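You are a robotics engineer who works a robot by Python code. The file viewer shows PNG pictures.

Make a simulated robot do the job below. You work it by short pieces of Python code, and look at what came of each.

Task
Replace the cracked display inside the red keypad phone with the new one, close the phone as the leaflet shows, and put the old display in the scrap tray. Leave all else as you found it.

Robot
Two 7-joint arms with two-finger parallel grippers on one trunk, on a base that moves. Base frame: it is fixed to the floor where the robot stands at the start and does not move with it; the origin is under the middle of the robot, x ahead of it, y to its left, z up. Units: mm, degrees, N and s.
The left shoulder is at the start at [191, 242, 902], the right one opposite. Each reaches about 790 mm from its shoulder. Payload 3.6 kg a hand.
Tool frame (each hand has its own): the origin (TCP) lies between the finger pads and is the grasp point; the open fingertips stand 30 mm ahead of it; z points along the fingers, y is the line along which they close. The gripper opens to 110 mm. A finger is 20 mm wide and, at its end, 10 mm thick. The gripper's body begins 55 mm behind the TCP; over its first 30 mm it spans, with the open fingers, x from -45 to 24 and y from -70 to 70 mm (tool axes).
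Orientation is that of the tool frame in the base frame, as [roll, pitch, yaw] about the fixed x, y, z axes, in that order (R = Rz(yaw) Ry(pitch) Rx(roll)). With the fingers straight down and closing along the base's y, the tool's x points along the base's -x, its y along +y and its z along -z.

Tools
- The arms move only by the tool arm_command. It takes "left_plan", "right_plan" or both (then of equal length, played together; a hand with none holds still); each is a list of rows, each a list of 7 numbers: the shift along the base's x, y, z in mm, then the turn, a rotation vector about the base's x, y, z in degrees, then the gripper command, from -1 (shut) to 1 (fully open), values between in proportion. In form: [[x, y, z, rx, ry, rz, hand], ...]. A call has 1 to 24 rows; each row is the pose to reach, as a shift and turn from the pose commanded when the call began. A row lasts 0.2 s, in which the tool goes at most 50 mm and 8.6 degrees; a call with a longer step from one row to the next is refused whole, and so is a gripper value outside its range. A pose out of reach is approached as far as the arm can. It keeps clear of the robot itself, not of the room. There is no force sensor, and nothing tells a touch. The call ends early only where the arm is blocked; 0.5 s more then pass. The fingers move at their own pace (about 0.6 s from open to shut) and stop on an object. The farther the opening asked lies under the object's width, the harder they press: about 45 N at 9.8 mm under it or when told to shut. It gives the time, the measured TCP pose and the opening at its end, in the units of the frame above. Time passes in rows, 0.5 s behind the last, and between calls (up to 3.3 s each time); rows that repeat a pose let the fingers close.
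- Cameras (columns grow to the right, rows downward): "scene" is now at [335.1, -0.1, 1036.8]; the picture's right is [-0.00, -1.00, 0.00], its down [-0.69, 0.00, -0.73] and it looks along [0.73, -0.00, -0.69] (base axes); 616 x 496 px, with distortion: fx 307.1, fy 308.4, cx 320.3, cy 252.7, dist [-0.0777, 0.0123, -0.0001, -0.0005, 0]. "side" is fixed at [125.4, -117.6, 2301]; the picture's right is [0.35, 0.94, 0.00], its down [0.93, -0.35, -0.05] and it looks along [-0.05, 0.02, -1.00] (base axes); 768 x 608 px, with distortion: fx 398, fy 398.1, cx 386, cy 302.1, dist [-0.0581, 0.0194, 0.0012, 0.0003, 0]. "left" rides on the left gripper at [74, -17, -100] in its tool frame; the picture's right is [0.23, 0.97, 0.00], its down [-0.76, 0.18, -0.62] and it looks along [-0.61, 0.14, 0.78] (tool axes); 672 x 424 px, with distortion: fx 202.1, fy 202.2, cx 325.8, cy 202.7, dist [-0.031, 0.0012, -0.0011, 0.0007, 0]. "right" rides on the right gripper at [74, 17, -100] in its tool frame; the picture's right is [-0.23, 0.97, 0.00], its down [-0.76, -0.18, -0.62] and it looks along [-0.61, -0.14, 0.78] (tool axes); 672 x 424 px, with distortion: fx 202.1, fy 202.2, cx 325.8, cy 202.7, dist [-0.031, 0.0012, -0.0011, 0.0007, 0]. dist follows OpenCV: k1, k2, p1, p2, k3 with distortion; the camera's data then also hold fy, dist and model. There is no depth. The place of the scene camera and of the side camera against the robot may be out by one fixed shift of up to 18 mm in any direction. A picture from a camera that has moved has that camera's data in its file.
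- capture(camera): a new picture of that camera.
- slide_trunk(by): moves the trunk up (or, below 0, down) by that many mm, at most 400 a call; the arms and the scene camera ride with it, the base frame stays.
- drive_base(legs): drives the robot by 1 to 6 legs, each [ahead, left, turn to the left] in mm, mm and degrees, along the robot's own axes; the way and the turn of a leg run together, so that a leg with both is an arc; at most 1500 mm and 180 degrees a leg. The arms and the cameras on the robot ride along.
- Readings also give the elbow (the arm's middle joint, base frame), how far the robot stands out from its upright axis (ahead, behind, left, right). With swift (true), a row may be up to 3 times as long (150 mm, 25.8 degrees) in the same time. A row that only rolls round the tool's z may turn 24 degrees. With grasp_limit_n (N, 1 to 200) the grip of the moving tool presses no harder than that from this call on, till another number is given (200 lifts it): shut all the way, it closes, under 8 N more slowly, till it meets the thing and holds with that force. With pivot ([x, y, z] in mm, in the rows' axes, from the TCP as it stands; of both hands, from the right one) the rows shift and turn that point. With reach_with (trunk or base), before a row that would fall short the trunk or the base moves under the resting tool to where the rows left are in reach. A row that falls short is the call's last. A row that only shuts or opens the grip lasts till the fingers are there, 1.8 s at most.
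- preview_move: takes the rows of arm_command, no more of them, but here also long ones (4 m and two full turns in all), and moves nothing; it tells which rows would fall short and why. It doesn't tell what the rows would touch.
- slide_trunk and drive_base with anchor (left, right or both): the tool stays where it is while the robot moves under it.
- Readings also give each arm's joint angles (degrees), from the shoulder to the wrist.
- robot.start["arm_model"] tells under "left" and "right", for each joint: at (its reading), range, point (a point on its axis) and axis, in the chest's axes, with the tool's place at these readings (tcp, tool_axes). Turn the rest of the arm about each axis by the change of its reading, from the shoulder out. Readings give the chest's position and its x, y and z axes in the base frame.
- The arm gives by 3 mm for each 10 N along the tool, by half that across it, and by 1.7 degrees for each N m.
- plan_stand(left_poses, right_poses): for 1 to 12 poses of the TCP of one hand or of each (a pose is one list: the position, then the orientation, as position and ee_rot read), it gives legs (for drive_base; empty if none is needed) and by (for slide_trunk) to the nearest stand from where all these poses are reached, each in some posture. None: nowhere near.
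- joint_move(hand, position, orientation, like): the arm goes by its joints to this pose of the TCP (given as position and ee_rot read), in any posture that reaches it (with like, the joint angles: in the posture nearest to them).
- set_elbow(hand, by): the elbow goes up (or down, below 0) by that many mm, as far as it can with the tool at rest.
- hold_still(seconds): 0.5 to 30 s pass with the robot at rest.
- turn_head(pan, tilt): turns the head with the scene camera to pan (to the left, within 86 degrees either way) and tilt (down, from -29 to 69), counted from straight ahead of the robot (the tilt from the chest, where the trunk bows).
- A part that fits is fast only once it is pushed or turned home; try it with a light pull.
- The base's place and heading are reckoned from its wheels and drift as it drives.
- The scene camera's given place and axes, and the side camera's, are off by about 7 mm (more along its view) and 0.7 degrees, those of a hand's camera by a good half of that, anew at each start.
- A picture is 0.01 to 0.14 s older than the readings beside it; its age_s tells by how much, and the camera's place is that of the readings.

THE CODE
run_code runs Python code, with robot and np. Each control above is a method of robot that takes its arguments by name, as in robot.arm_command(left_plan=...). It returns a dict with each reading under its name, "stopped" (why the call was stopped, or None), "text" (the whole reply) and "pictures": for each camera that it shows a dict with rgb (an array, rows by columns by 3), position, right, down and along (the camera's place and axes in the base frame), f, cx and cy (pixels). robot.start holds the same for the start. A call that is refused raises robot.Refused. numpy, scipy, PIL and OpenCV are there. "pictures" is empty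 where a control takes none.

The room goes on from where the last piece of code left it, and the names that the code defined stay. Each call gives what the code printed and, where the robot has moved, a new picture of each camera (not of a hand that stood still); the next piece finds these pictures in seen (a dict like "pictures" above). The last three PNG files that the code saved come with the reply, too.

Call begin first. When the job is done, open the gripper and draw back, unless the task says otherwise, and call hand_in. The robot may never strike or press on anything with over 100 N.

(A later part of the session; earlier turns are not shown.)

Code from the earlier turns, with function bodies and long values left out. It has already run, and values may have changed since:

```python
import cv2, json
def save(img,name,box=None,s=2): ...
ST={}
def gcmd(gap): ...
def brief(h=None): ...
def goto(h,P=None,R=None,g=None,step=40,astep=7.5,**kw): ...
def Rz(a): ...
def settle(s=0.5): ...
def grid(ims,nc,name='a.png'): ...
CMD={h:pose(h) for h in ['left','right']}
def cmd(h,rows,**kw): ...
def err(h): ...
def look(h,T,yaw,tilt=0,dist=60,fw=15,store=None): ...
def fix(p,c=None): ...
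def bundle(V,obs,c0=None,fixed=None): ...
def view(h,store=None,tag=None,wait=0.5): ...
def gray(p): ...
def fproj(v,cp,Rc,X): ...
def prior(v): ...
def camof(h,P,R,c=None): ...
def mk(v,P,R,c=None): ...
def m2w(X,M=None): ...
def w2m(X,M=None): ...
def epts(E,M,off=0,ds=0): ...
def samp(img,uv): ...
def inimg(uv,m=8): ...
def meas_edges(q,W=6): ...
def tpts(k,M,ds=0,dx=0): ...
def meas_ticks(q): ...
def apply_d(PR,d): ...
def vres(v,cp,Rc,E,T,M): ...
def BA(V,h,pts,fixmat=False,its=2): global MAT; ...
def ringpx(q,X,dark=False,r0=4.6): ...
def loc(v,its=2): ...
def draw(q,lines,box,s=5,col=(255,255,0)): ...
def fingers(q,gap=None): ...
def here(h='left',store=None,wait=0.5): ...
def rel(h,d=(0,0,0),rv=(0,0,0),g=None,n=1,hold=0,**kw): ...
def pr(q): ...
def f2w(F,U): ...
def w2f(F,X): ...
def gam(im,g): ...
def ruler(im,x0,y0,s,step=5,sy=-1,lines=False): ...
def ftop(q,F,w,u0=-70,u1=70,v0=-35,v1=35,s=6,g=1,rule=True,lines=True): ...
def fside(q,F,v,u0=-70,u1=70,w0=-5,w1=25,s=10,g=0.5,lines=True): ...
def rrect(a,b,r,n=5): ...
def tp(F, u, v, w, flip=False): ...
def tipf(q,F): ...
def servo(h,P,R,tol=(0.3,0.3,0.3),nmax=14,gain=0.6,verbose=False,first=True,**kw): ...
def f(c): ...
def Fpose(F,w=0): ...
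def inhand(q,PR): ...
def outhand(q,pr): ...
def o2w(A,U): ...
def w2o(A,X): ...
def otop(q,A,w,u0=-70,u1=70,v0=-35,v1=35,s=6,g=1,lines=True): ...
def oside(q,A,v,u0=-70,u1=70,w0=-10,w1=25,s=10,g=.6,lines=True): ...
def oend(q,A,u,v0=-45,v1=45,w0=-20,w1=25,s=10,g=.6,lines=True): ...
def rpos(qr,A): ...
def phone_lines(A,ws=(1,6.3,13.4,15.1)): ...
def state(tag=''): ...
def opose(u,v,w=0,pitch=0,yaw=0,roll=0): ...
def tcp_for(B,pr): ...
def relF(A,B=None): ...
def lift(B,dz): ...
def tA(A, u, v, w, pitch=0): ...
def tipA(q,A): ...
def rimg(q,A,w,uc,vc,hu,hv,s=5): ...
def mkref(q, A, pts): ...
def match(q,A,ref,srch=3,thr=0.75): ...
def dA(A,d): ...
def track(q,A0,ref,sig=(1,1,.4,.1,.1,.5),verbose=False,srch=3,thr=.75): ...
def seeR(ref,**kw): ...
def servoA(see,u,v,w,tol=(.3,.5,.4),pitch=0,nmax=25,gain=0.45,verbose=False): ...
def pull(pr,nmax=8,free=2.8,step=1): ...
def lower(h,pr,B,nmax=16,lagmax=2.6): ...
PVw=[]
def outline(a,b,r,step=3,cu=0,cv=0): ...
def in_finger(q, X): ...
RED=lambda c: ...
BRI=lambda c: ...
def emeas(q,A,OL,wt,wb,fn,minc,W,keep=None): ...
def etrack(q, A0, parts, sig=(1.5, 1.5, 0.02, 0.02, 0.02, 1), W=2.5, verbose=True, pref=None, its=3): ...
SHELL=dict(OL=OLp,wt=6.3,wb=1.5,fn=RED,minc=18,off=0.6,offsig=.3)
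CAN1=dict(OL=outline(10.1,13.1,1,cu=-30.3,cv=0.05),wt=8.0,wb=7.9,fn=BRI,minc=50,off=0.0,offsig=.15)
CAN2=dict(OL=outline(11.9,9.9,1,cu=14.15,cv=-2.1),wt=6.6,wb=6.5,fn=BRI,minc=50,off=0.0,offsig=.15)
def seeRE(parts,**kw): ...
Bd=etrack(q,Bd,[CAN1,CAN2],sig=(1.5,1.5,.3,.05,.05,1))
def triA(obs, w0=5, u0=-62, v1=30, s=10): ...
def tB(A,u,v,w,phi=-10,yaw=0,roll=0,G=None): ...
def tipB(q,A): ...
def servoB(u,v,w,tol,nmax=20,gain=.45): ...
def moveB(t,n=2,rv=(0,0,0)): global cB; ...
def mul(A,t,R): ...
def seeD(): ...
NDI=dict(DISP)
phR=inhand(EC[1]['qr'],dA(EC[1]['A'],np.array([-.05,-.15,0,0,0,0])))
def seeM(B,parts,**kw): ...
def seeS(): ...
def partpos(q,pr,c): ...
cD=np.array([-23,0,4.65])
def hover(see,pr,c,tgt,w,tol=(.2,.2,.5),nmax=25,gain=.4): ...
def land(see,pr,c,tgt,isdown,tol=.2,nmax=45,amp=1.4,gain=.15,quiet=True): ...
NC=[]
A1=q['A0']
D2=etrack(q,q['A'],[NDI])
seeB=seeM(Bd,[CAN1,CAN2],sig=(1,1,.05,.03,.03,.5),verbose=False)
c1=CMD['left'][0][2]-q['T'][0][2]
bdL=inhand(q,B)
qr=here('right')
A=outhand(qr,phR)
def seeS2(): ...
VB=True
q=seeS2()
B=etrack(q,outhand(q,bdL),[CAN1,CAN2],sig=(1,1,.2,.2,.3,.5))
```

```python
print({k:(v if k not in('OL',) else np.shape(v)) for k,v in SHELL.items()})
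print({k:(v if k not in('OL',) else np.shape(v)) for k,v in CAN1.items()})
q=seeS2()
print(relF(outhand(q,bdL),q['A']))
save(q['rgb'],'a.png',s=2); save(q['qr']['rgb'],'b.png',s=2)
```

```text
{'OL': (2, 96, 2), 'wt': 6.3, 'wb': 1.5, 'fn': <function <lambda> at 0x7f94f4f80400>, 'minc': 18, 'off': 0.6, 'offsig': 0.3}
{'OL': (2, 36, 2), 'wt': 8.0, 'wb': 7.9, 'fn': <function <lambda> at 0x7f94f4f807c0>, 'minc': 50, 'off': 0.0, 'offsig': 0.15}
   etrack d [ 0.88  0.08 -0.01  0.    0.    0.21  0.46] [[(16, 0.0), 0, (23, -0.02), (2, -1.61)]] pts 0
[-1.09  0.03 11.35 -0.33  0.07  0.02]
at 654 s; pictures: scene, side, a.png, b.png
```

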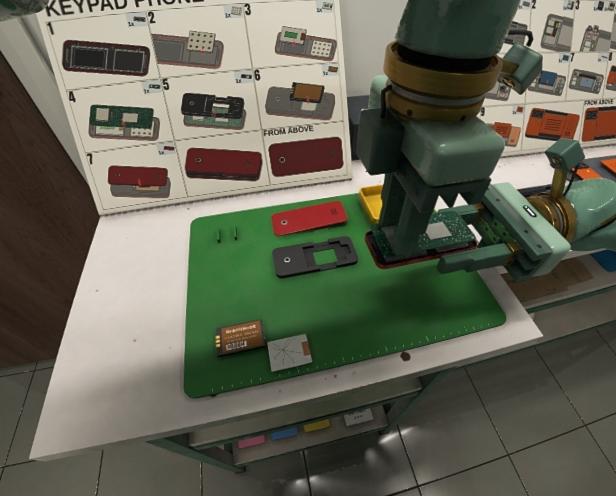

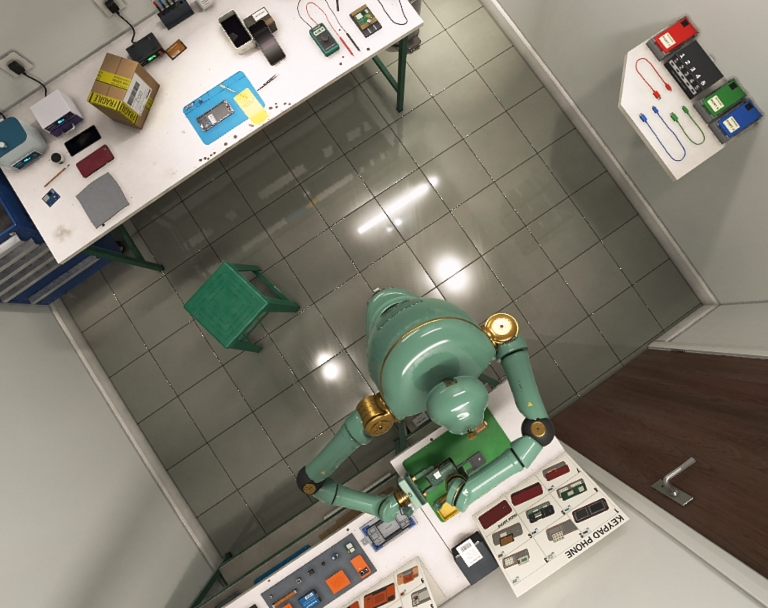

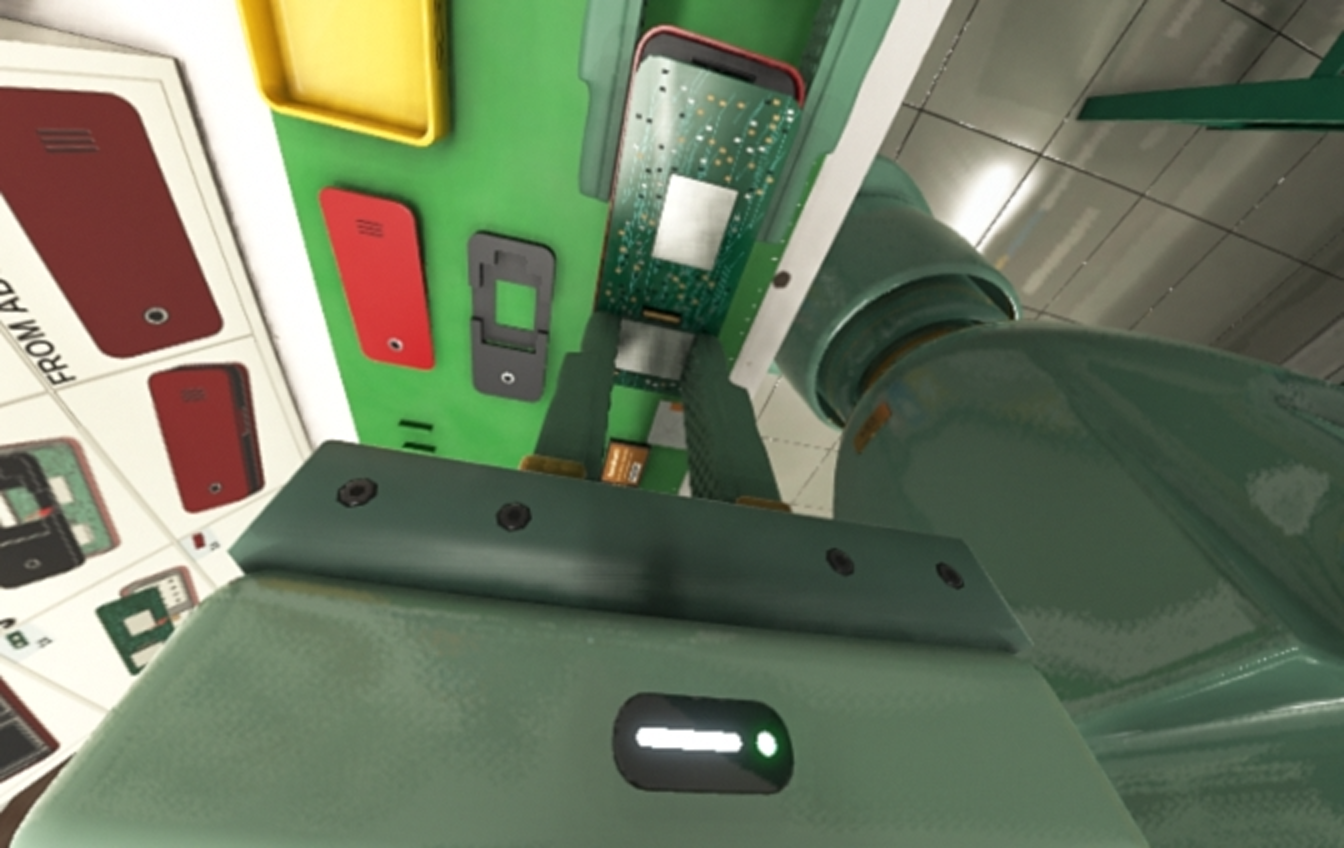

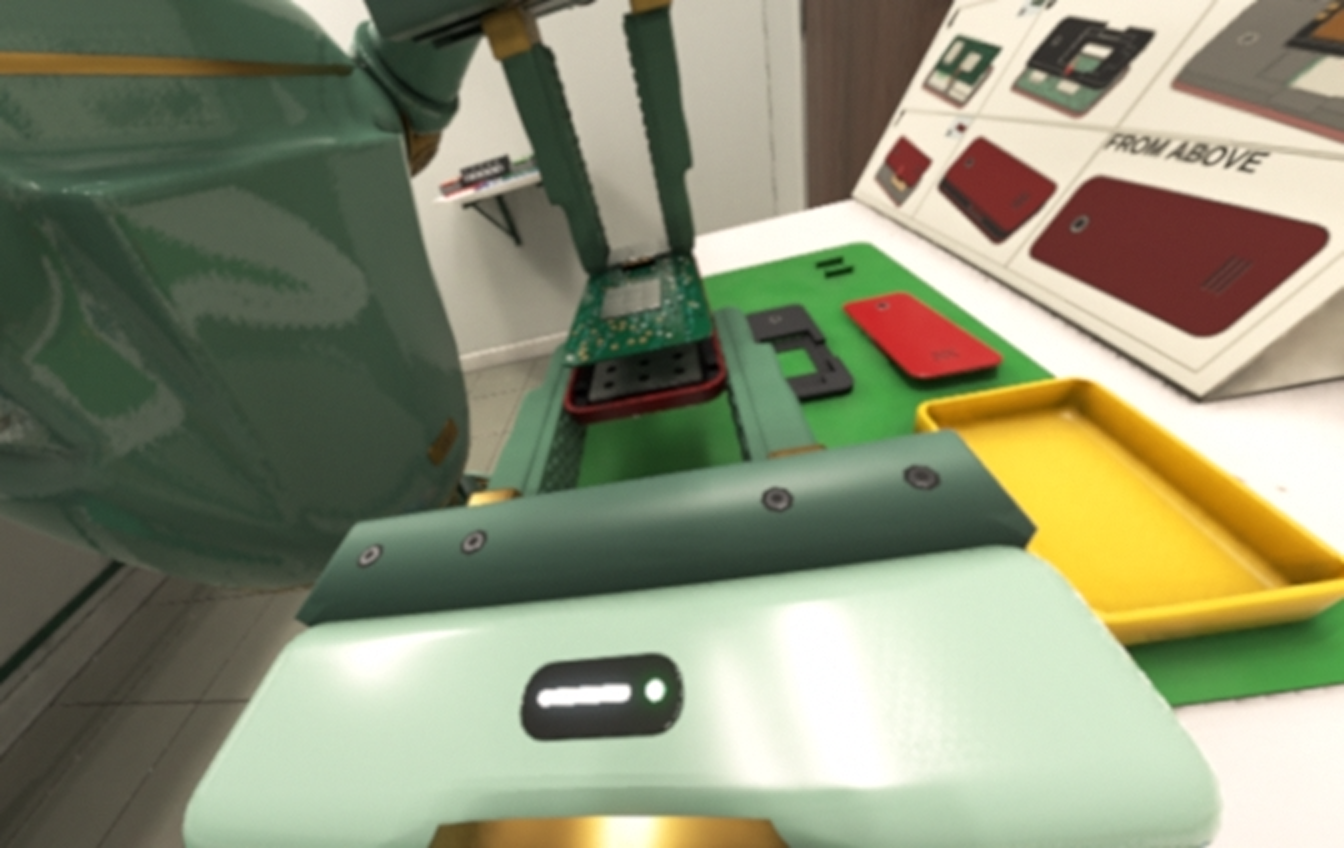

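```python
VB=False
q=hover(seeS2,bdL,np.array([0,0,6.]),np.array([0,0.]),3.2,tol=(.3,.25,.6))
VB=True; q=seeS2(); print(partpos(q,bdL,np.array([0,0,6.])))
Bq=etrack(q,outhand(q,bdL),[CAN2],sig=(1,1,.02,.02,.02,.6)); print(relF(Bq,q['A']))
grid([otop(q,q['A'],6.3,-60,62,-30,30,s=9,lines=False)],1,'a.png'); save(q['qr']['rgb'],'b.png',(240,100,420,240),s=6)
```

```text
hover 7 [ 0.05 -0.08  3.49 -0.32  0.11  0.07]
   etrack d [ 0.75 -0.53 -0.14 -0.   -0.03  0.13  0.8 ] [[(16, -0.08), (10, -0.55), (21, 0.06), (19, 0.08)]] pts 0
[ 0.08 -0.12  3.46 -0.32  0.11  0.09]
   etrack d [ 0.01  0.02 -0.    0.    0.   -0.06 -0.02] [[(8, 0.01), (8, 0.01), (7, -0.03), (7, -0.01)]] pts 0
[ 0.08 -0.14  3.46 -0.32  0.11  0.03]
at 662 s; pictures: scene, left, side, a.png, b.png
```

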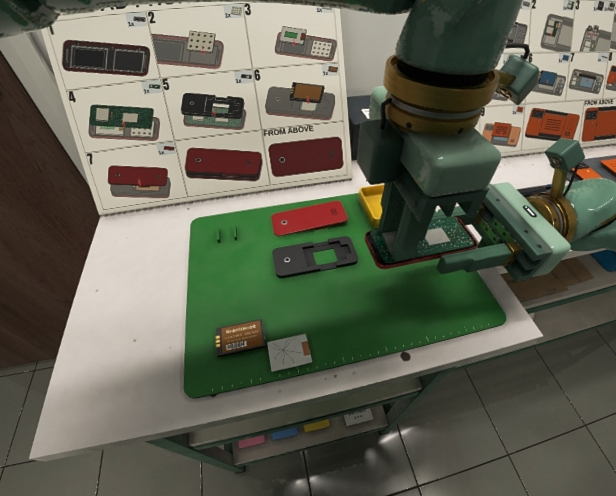

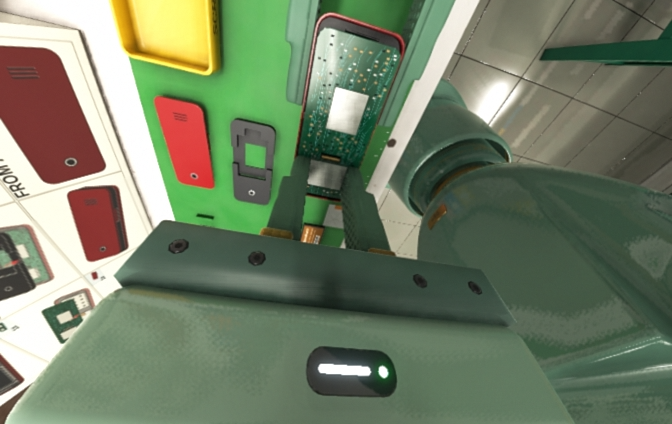

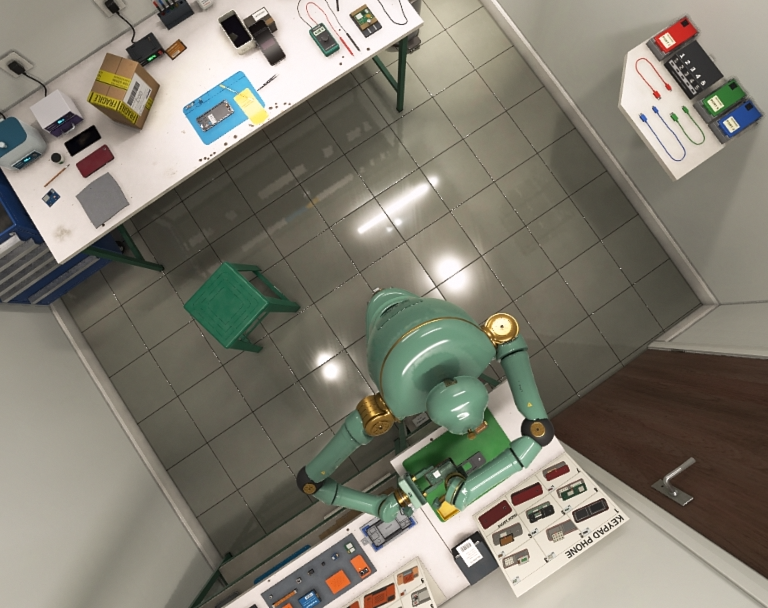

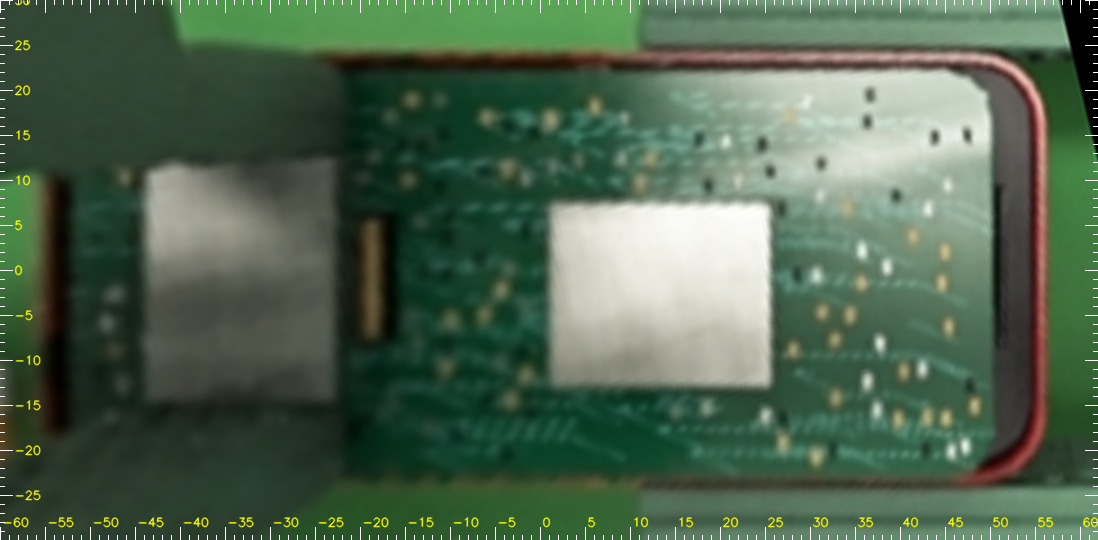

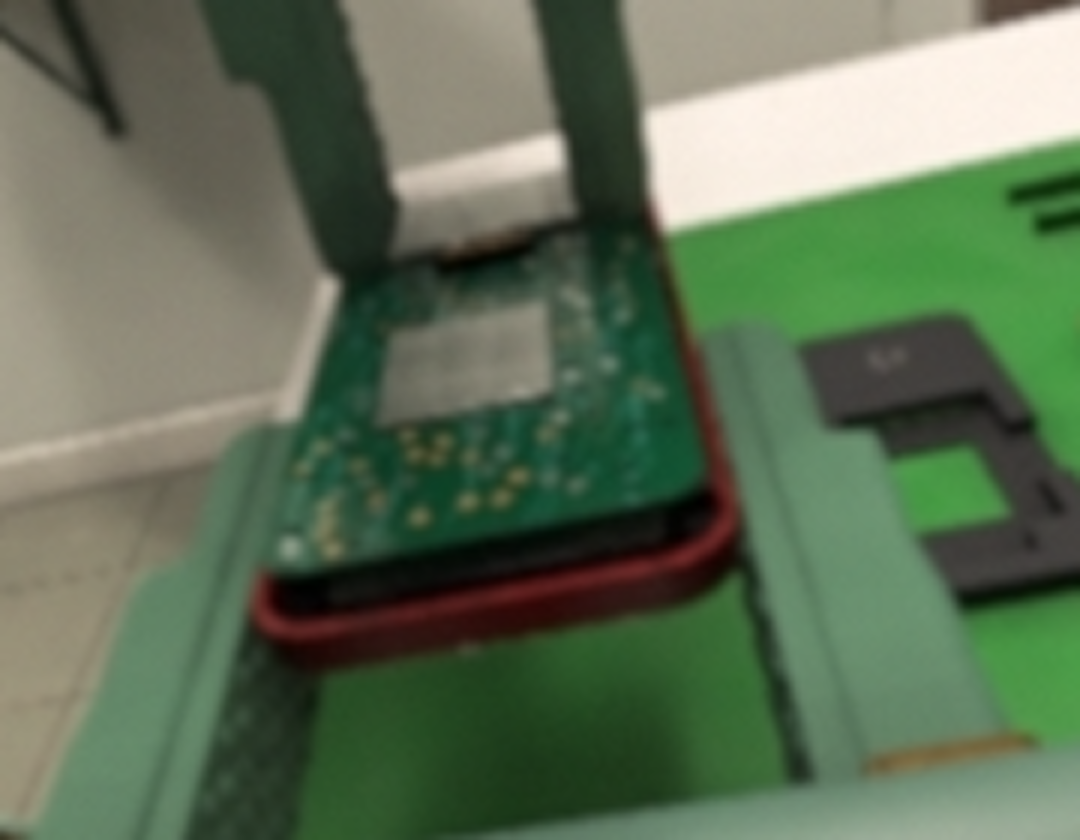

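```python
VB=False
cB=np.array([0,0,6.])
q0=seeS2(); A00=q0['A0']
for k in range(8):
    x=partpos(q,bdL,cB); e=-x[:2]
    rel('left',q['A'][1].apply([*(e*.2),-0.9])); q=seeS2(); x=partpos(q,bdL,cB)
    print(x,'holder',relF(q['A0'],A00),'lag',(q['T'][0]-CMD['left'][0])[2].round(2))
    if x[2]<0.7: break
VB=True; q=seeS2(); print(partpos(q,bdL,cB))
Bq=etrack(q,outhand(q,bdL),[CAN2],sig=(1,1,.02,.02,.02,.6)); print(relF(Bq,q['A']))
grid([otop(q,q['A'],6.3,-60,62,-30,30,s=9,lines=False)],1,'a.png'); save(q['qr']['rgb'],'b.png',(240,100,420,240),s=6)
```

```text
[ 0.2   0.29  2.78 -0.27  0.07  0.07] holder [ 0.    0.05  0.04 -0.04  0.01 -0.03] lag 1.6
[ 0.33  0.28  2.15 -0.39  0.12  0.06] holder [-0.08 -0.14  0.    0.02 -0.01 -0.08] lag 1.86
[-0.51 -0.25  0.99 -0.3   0.15  0.08] holder [-0.2   0.08 -0.12 -0.01 -0.07 -0.  ] lag 1.44
[-0.34  0.2   0.57 -0.31  0.21  0.14] holder [-0.13  0.02 -0.19 -0.03 -0.14 -0.08] lag 1.86
   etrack d [ 1.07 -0.13 -0.11 -0.   -0.02  0.21  0.61] [[(16, -0.05), (9, -0.2), (22, 0.05), (21, 0.03)]] pts 0
[-0.29  0.22  0.73 -0.3   0.24  0.13]
   etrack d [ 0.01  0.02 -0.    0.    0.   -0.05 -0.02] [[(8, 0.01), (8, 0.01), (7, -0.03), (7, -0.01)]] pts 0
[-0.31  0.2   0.73 -0.3   0.24  0.08]
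at 667 s; pictures: scene, right, left, side, a.png, b.png
```

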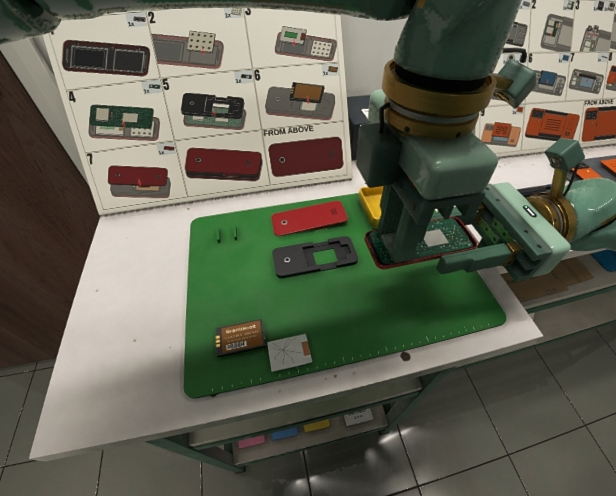

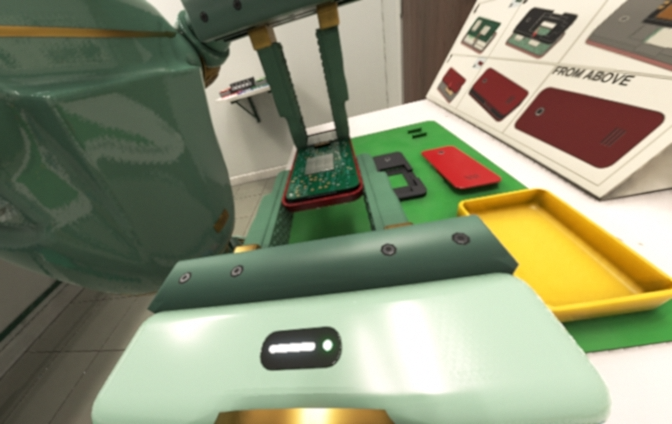

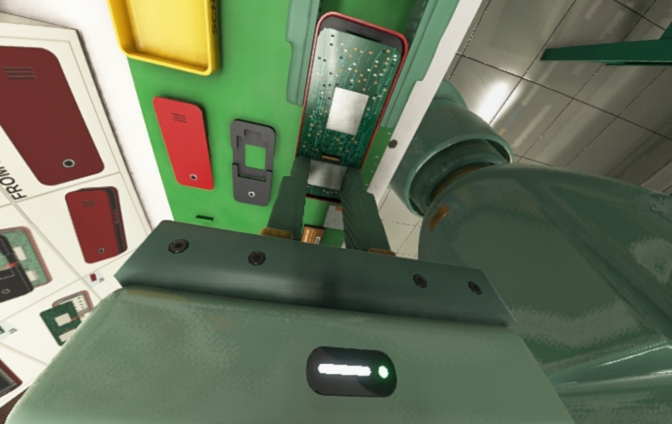

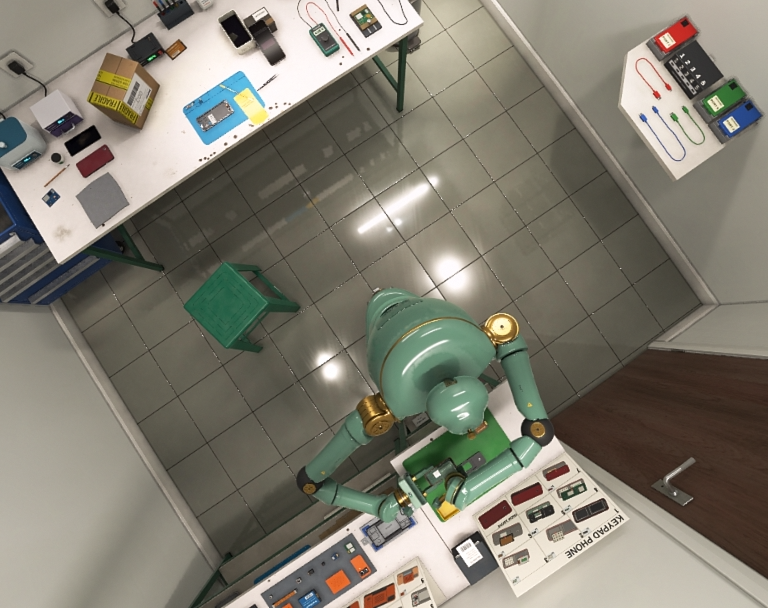

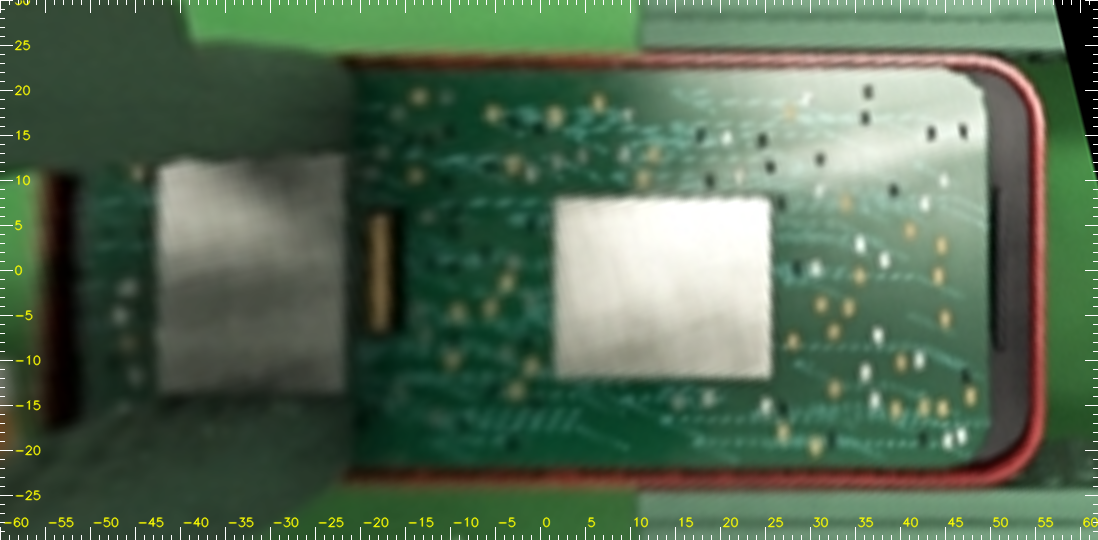

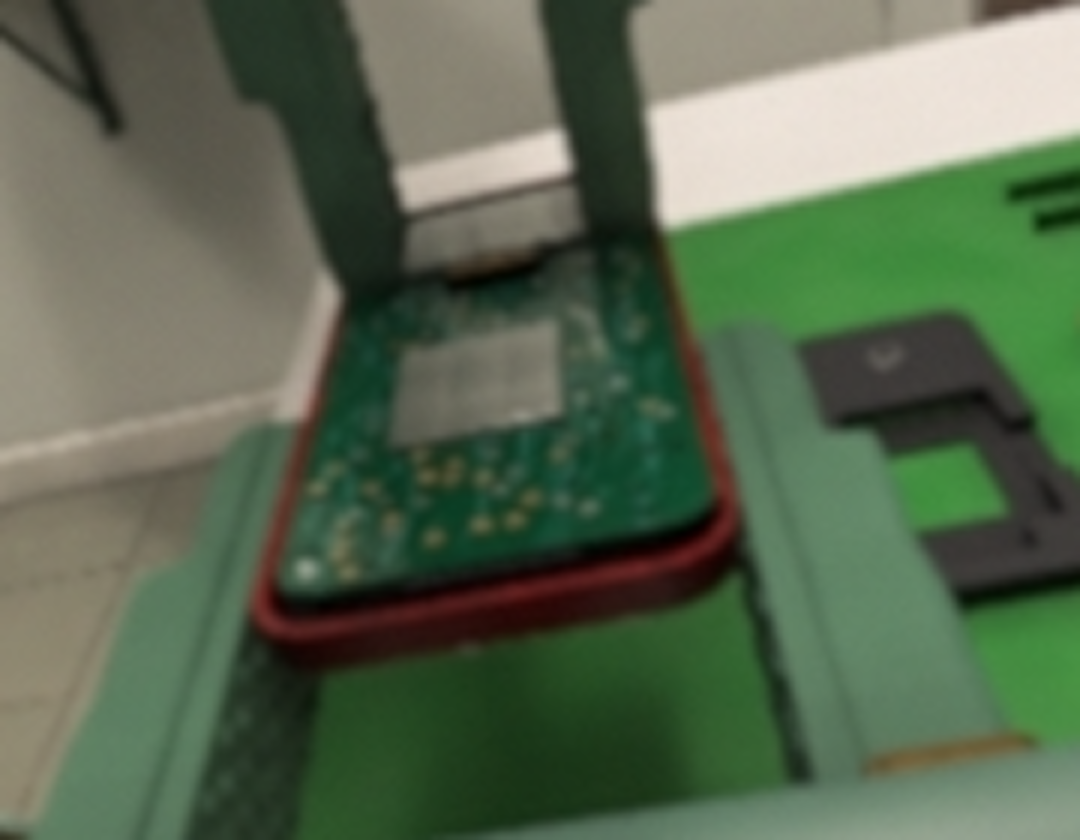

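```python
VB=False
for k in range(3):
    x=partpos(q,bdL,cB); e=-x[:2]
    rel('left',q['A'][1].apply([*(e*.3),-0.8])); q=seeS2(); x=partpos(q,bdL,cB); hm=relF(q['A0'],A00)
    print(x,'holder',hm,'lag',(q['T'][0]-CMD['left'][0])[2].round(2))
    if hm[2]<-0.6: break
VB=True; q=seeS2(); print(partpos(q,bdL,cB))
Bq=etrack(q,outhand(q,bdL),[CAN2],sig=(1,1,.02,.02,.02,.6)); print(relF(Bq,q['A']))
grid([otop(q,q['A'],6.3,-60,62,-30,30,s=9,lines=False),otop(PVw[0] if isinstance(PVw,list) else PVw,(PVw[0] if isinstance(PVw,list) else PVw)['A'],6.3,-60,62,-30,30,s=9,lines=False)],1,'a.png'); save(q['qr']['rgb'],'b.png',(240,100,420,240),s=6)
```

```text
[-0.3   0.19  0.45 -0.14  0.48  0.11] holder [-0.19 -0.16 -0.76 -0.09 -0.36 -0.06] lag 2.03
   etrack d [ 0.93 -0.28 -0.14 -0.   -0.02  0.19  0.56] [[(16, -0.07), (10, -0.17), (22, 0.05), (21, 0.04)]] pts 0
[-0.33  0.18  0.31 -0.1   0.44  0.11]
   etrack d [ 0.01  0.02 -0.    0.    0.   -0.06 -0.02] [[(8, 0.01), (8, 0.01), (7, -0.03), (7, -0.01)]] pts 0
[-0.37  0.19  0.31 -0.1   0.44  0.05]
at 668 s; pictures: scene, right, side, a.png, b.png
```

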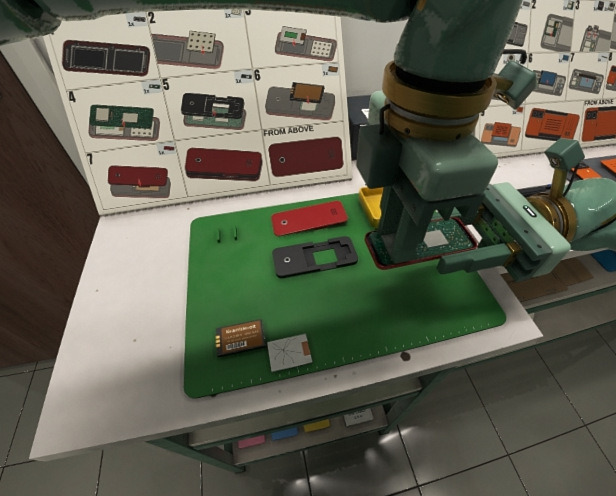

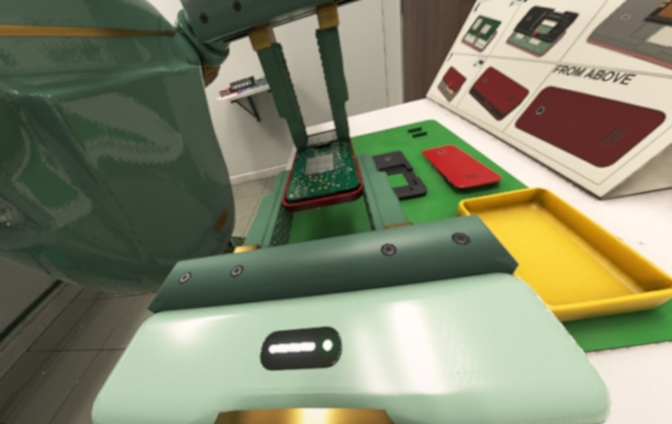

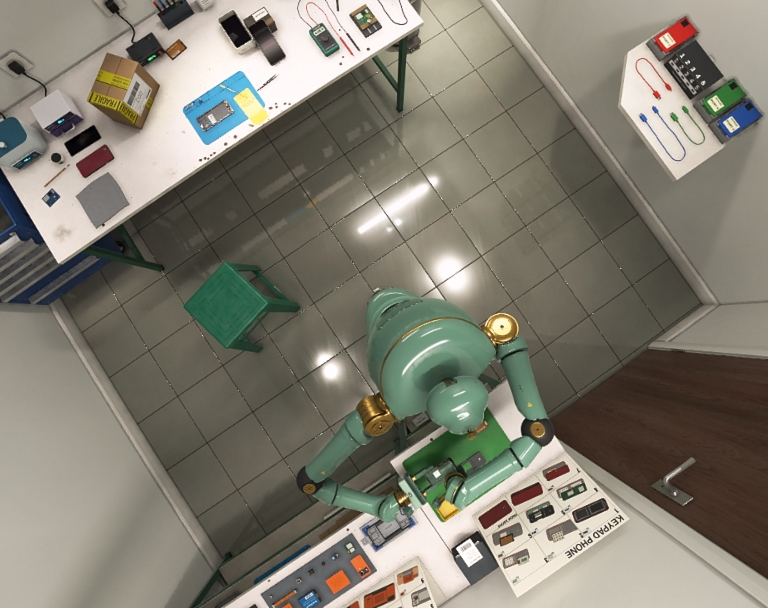

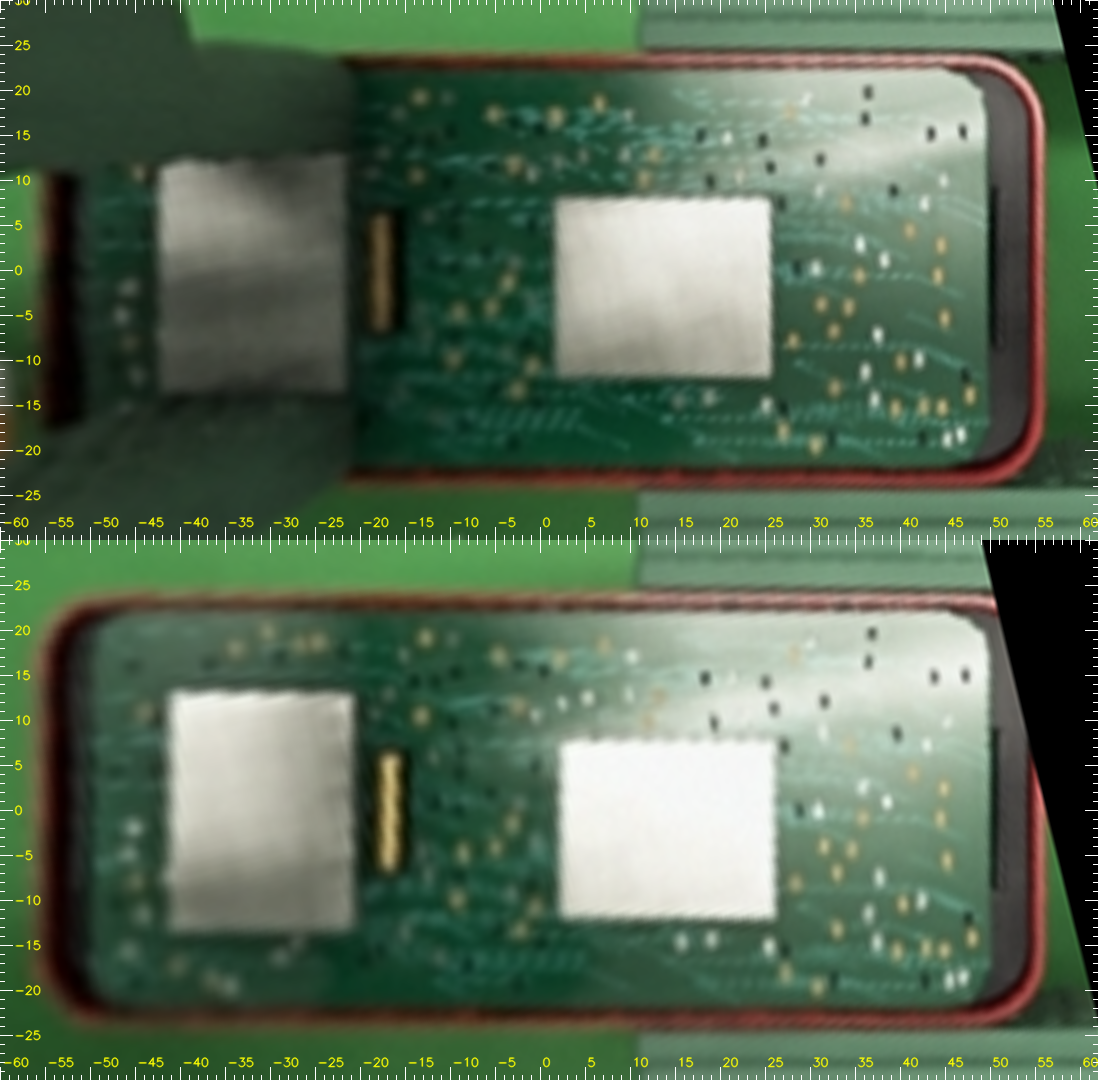

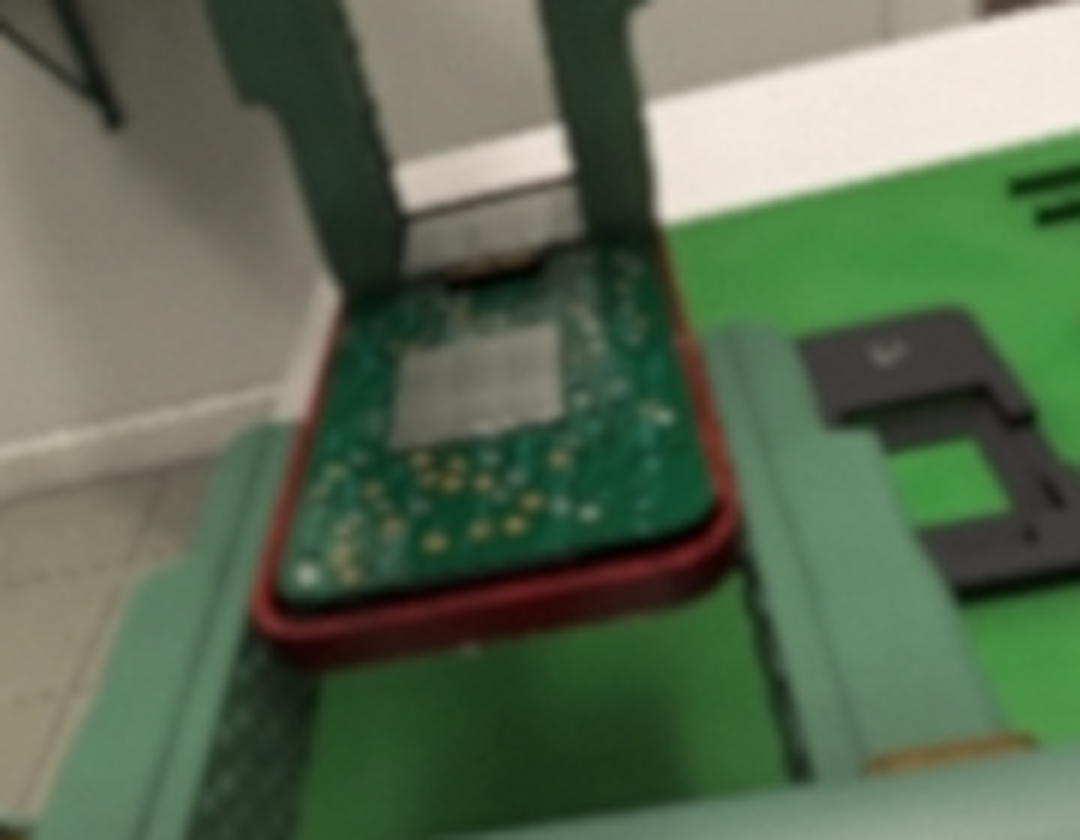

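```python
VB=False
rel('left',[0,0,2.6],n=2); q=seeS2(); print(partpos(q,bdL,cB),relF(q['A0'],A00))
q=hover(seeS2,bdL,cB,np.array([0.1,0.]),1.5,tol=(.25,.2,.6))
A01=q['A0']
for k in range(7):
    x=partpos(q,bdL,cB); e=np.array([0.1,0])-x[:2]
    rel('left',q['A'][1].apply([*(e*.25),-0.8])); q=seeS2(); x=partpos(q,bdL,cB); hm=relF(q['A0'],A01)
    print(x,'holder',hm,'lag',(q['T'][0]-CMD['left'][0])[2].round(2))
    if hm[2]<-0.5: break
VB=True; q=seeS2(); print(partpos(q,bdL,cB))
pv=PVw[0] if isinstance(PVw,list) else PVw
grid([otop(q,q['A'],6.3,-60,62,-30,30,s=9,lines=False),otop(pv,pv['A'],6.3,-60,62,-30,30,s=9,lines=False)],1,'a.png'); save(q['qr']['rgb'],'b.png',(240,100,420,240),s=6)
```

```text
[-0.24  0.28  0.66 -0.25  0.21  0.19] [ 0.16  0.29 -0.5  -0.02 -0.08 -0.1 ]
hover 3 [-0.05 -0.11  1.18 -0.28  0.04  0.07]
[-0.05 -0.3   0.81 -0.28  0.13  0.04] holder [-0.05 -0.06 -0.1   0.   -0.08 -0.01] lag 0.12
[ 0.04 -0.13  0.5  -0.4   0.21  0.07] holder [ 0.16  0.11 -0.34  0.05 -0.15  0.  ] lag 0.42
[ 0.03 -0.19  0.35 -0.39  0.26  0.03] holder [ 0.01 -0.25 -0.32  0.06 -0.21 -0.01] lag 1.07
[-0.05 -0.22 -0.06 -0.35  0.44  0.08] holder [ 0.45 -0.11 -0.46 -0.01 -0.4  -0.09] lag 1.29
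[-0.1  -0.2  -0.19 -0.36  0.47  0.14] holder [ 0.22 -0.01 -0.63 -0.03 -0.51 -0.2 ] lag 1.73
   etrack d [ 0.43 -0.6  -0.17 -0.   -0.03  0.11  0.49] [[(16, -0.09), (10, -0.2), (21, 0.05), (21, 0.06)]] pts 0
[-0.11 -0.19 -0.18 -0.37  0.44  0.14]
at 677 s; pictures: scene, right, side, a.png, b.png
```

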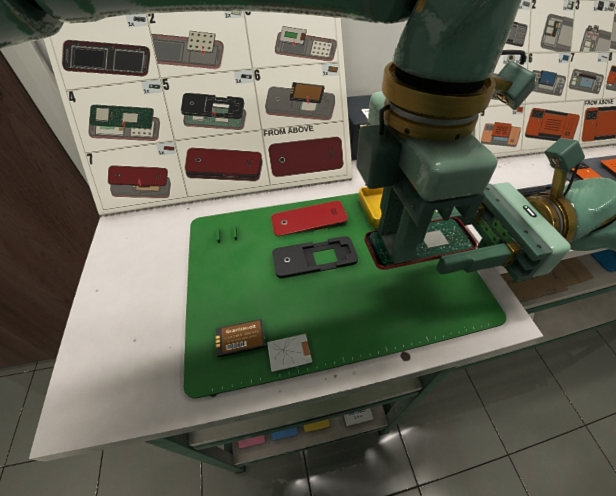

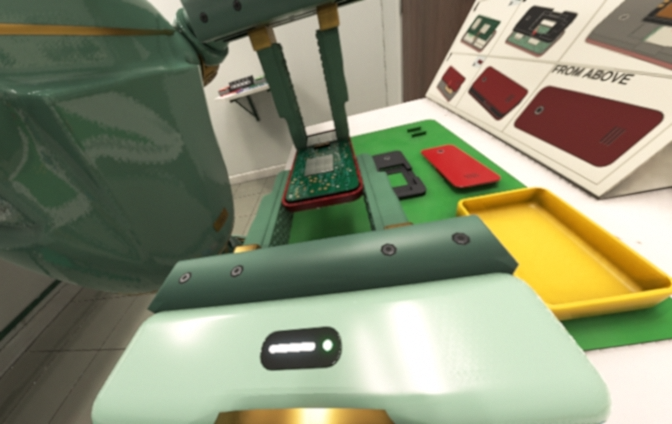

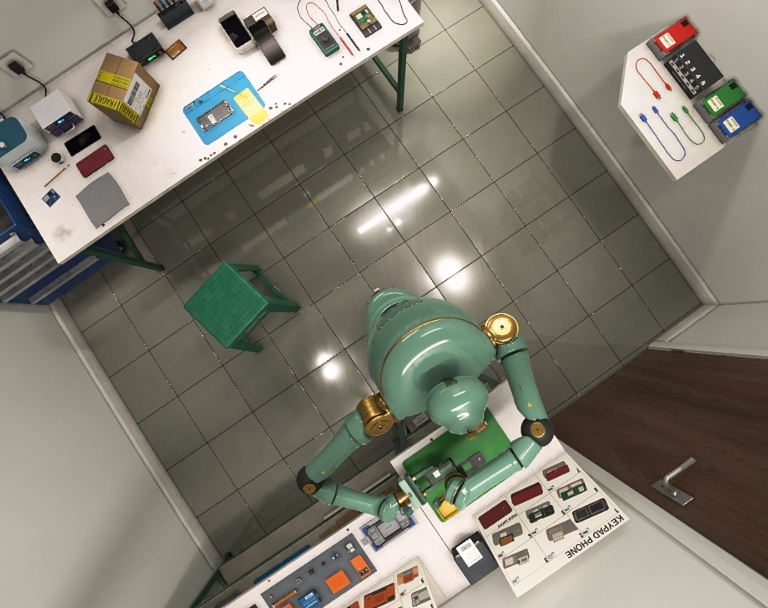

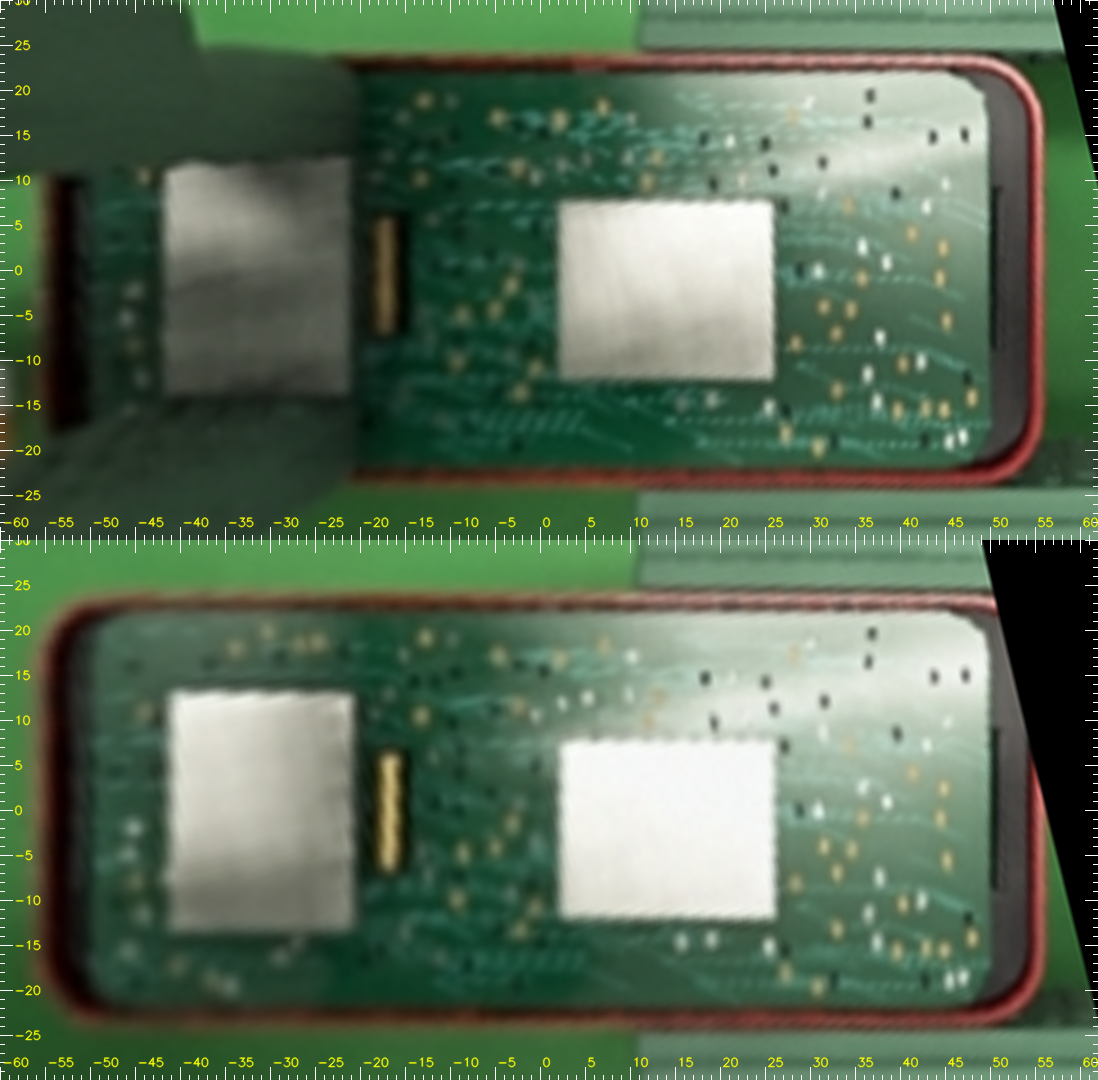

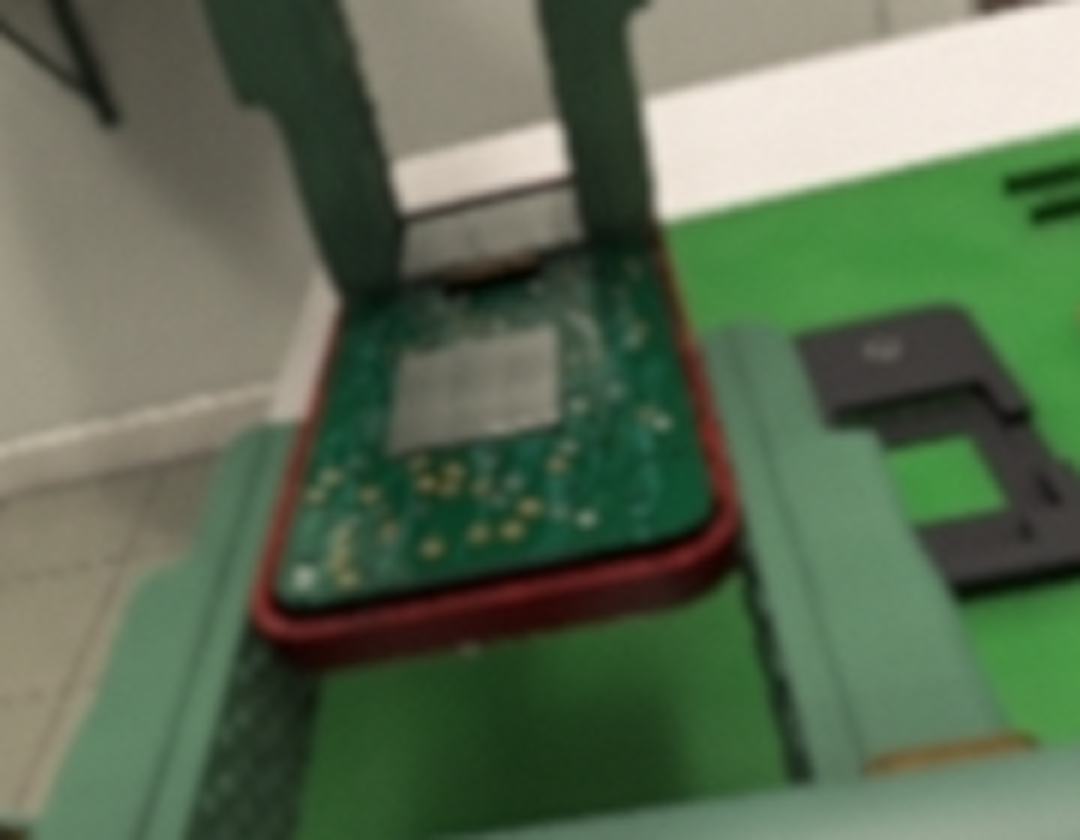

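```python
VB=False
rel('left',[0,0,0.8])
rel('left',g=gcmd(33),hold=3)
rel('left',[0,0,8],n=3)
q=seeS2()
print('ref tip',tipA(pv,pv['A']))
x=tipA(pv,pv['A'])
goto('left',*tA(q['A'],x[0],x[1],x[2]))
VB=True; q=seeS2(); print(tipA(q,q['A']))
for qq in (pv,q):
    A=etrack(qq,qq['A'],[SHELL],sig=(1,1,.15,.05,.05,.4))
    Bq=etrack(qq,A,[CAN1,CAN2],sig=(1,1,.02,.02,.02,.6)); print(relF(Bq,A))
    Bq=etrack(qq,A,[CAN1],sig=(1,1,.02,.02,.02,.02)); print(' can1',relF(Bq,A))
    Bq=etrack(qq,A,[CAN2],sig=(1,1,.02,.02,.02,.02)); print(' can2',relF(Bq,A))
grid([otop(q,q['A'],6.3,-60,62,-30,30,s=9,lines=False),otop(pv,pv['A'],6.3,-60,62,-30,30,s=9,lines=False)],1,'a.png')
ims=[cv2.resize(z['qr']['rgb'][110:230,260:390],None,fx=5,fy=5,interpolation=cv2.INTER_CUBIC) for z in (q,pv) if 'qr' in z]
grid(ims,len(ims),'b.png')
```

```text
ref tip [-41.65  -0.57  38.72  -0.47   0.66  -0.13]
   etrack d [ 1.14 -0.76 -0.06 -0.   -0.    0.32  0.68] [[(4, -0.31), (14, -0.07), (30, 0.02), (30, 0.02)]] pts 0
[-42.07  -1.37  38.12   0.09   0.14   0.06]
   etrack d [-0.01 -0.   -0.04 -0.   -0.    0.    0.75] [[(4, -0.15), (16, -0.02), (32, 0.01), (32, -0.0)]] pts 0
   etrack d [ 0.04 -0.06  0.   -0.    0.    0.02  0.   -0.02] [[(12, -0.03), (12, -0.04), (6, -0.0), (6, 0.06)], [(8, 0.07), (8, 0.04), (7, -0.04), (7, -0.08)]] pts 0
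[ 0.04 -0.06  0.   -0.    0.    0.02]
   etrack d [ 0.03 -0.07  0.   -0.   -0.   -0.    0.01] [[(12, -0.02), (12, -0.05), (6, 0.0), (6, 0.05)]] pts 0
 can1 [ 0.03 -0.07  0.   -0.   -0.   -0.  ]
   etrack d [ 0.05 -0.04  0.    0.    0.   -0.   -0.01] [[(8, 0.06), (8, 0.05), (7, -0.05), (7, -0.07)]] pts 0
 can2 [ 0.05 -0.04  0.    0.    0.   -0.  ]
   etrack d [-0.01 -0.01 -0.06 -0.   -0.    0.02  0.69] [[(4, -0.31), (14, -0.06), (30, 0.02), (30, 0.02)]] pts 0
   etrack d [-0.06 -0.31 -0.   -0.   -0.    0.12  0.   -0.03] [[(12, 0.02), (12, -0.11), (6, 0.06), (6, 0.12)], [(8, -0.03), (8, 0.12), (7, -0.04), (7, -0.08)]] pts 0
[-0.06 -0.31 -0.   -0.   -0.    0.12]
   etrack d [-0.   -0.39  0.   -0.   -0.   -0.    0.  ] [[(12, -0.03), (12, -0.06), (6, 0.08), (6, 0.1)]] pts 0
 can1 [-0.   -0.39  0.   -0.   -0.   -0.  ]
   etrack d [-0.13 -0.27  0.    0.    0.    0.   -0.03] [[(8, 0.04), (8, 0.04), (7, -0.05), (7, -0.06)]] pts 0
 can2 [-0.13 -0.27  0.    0.    0.    0.  ]
at 682 s; pictures: scene, right, left, side, a.png, b.png
```

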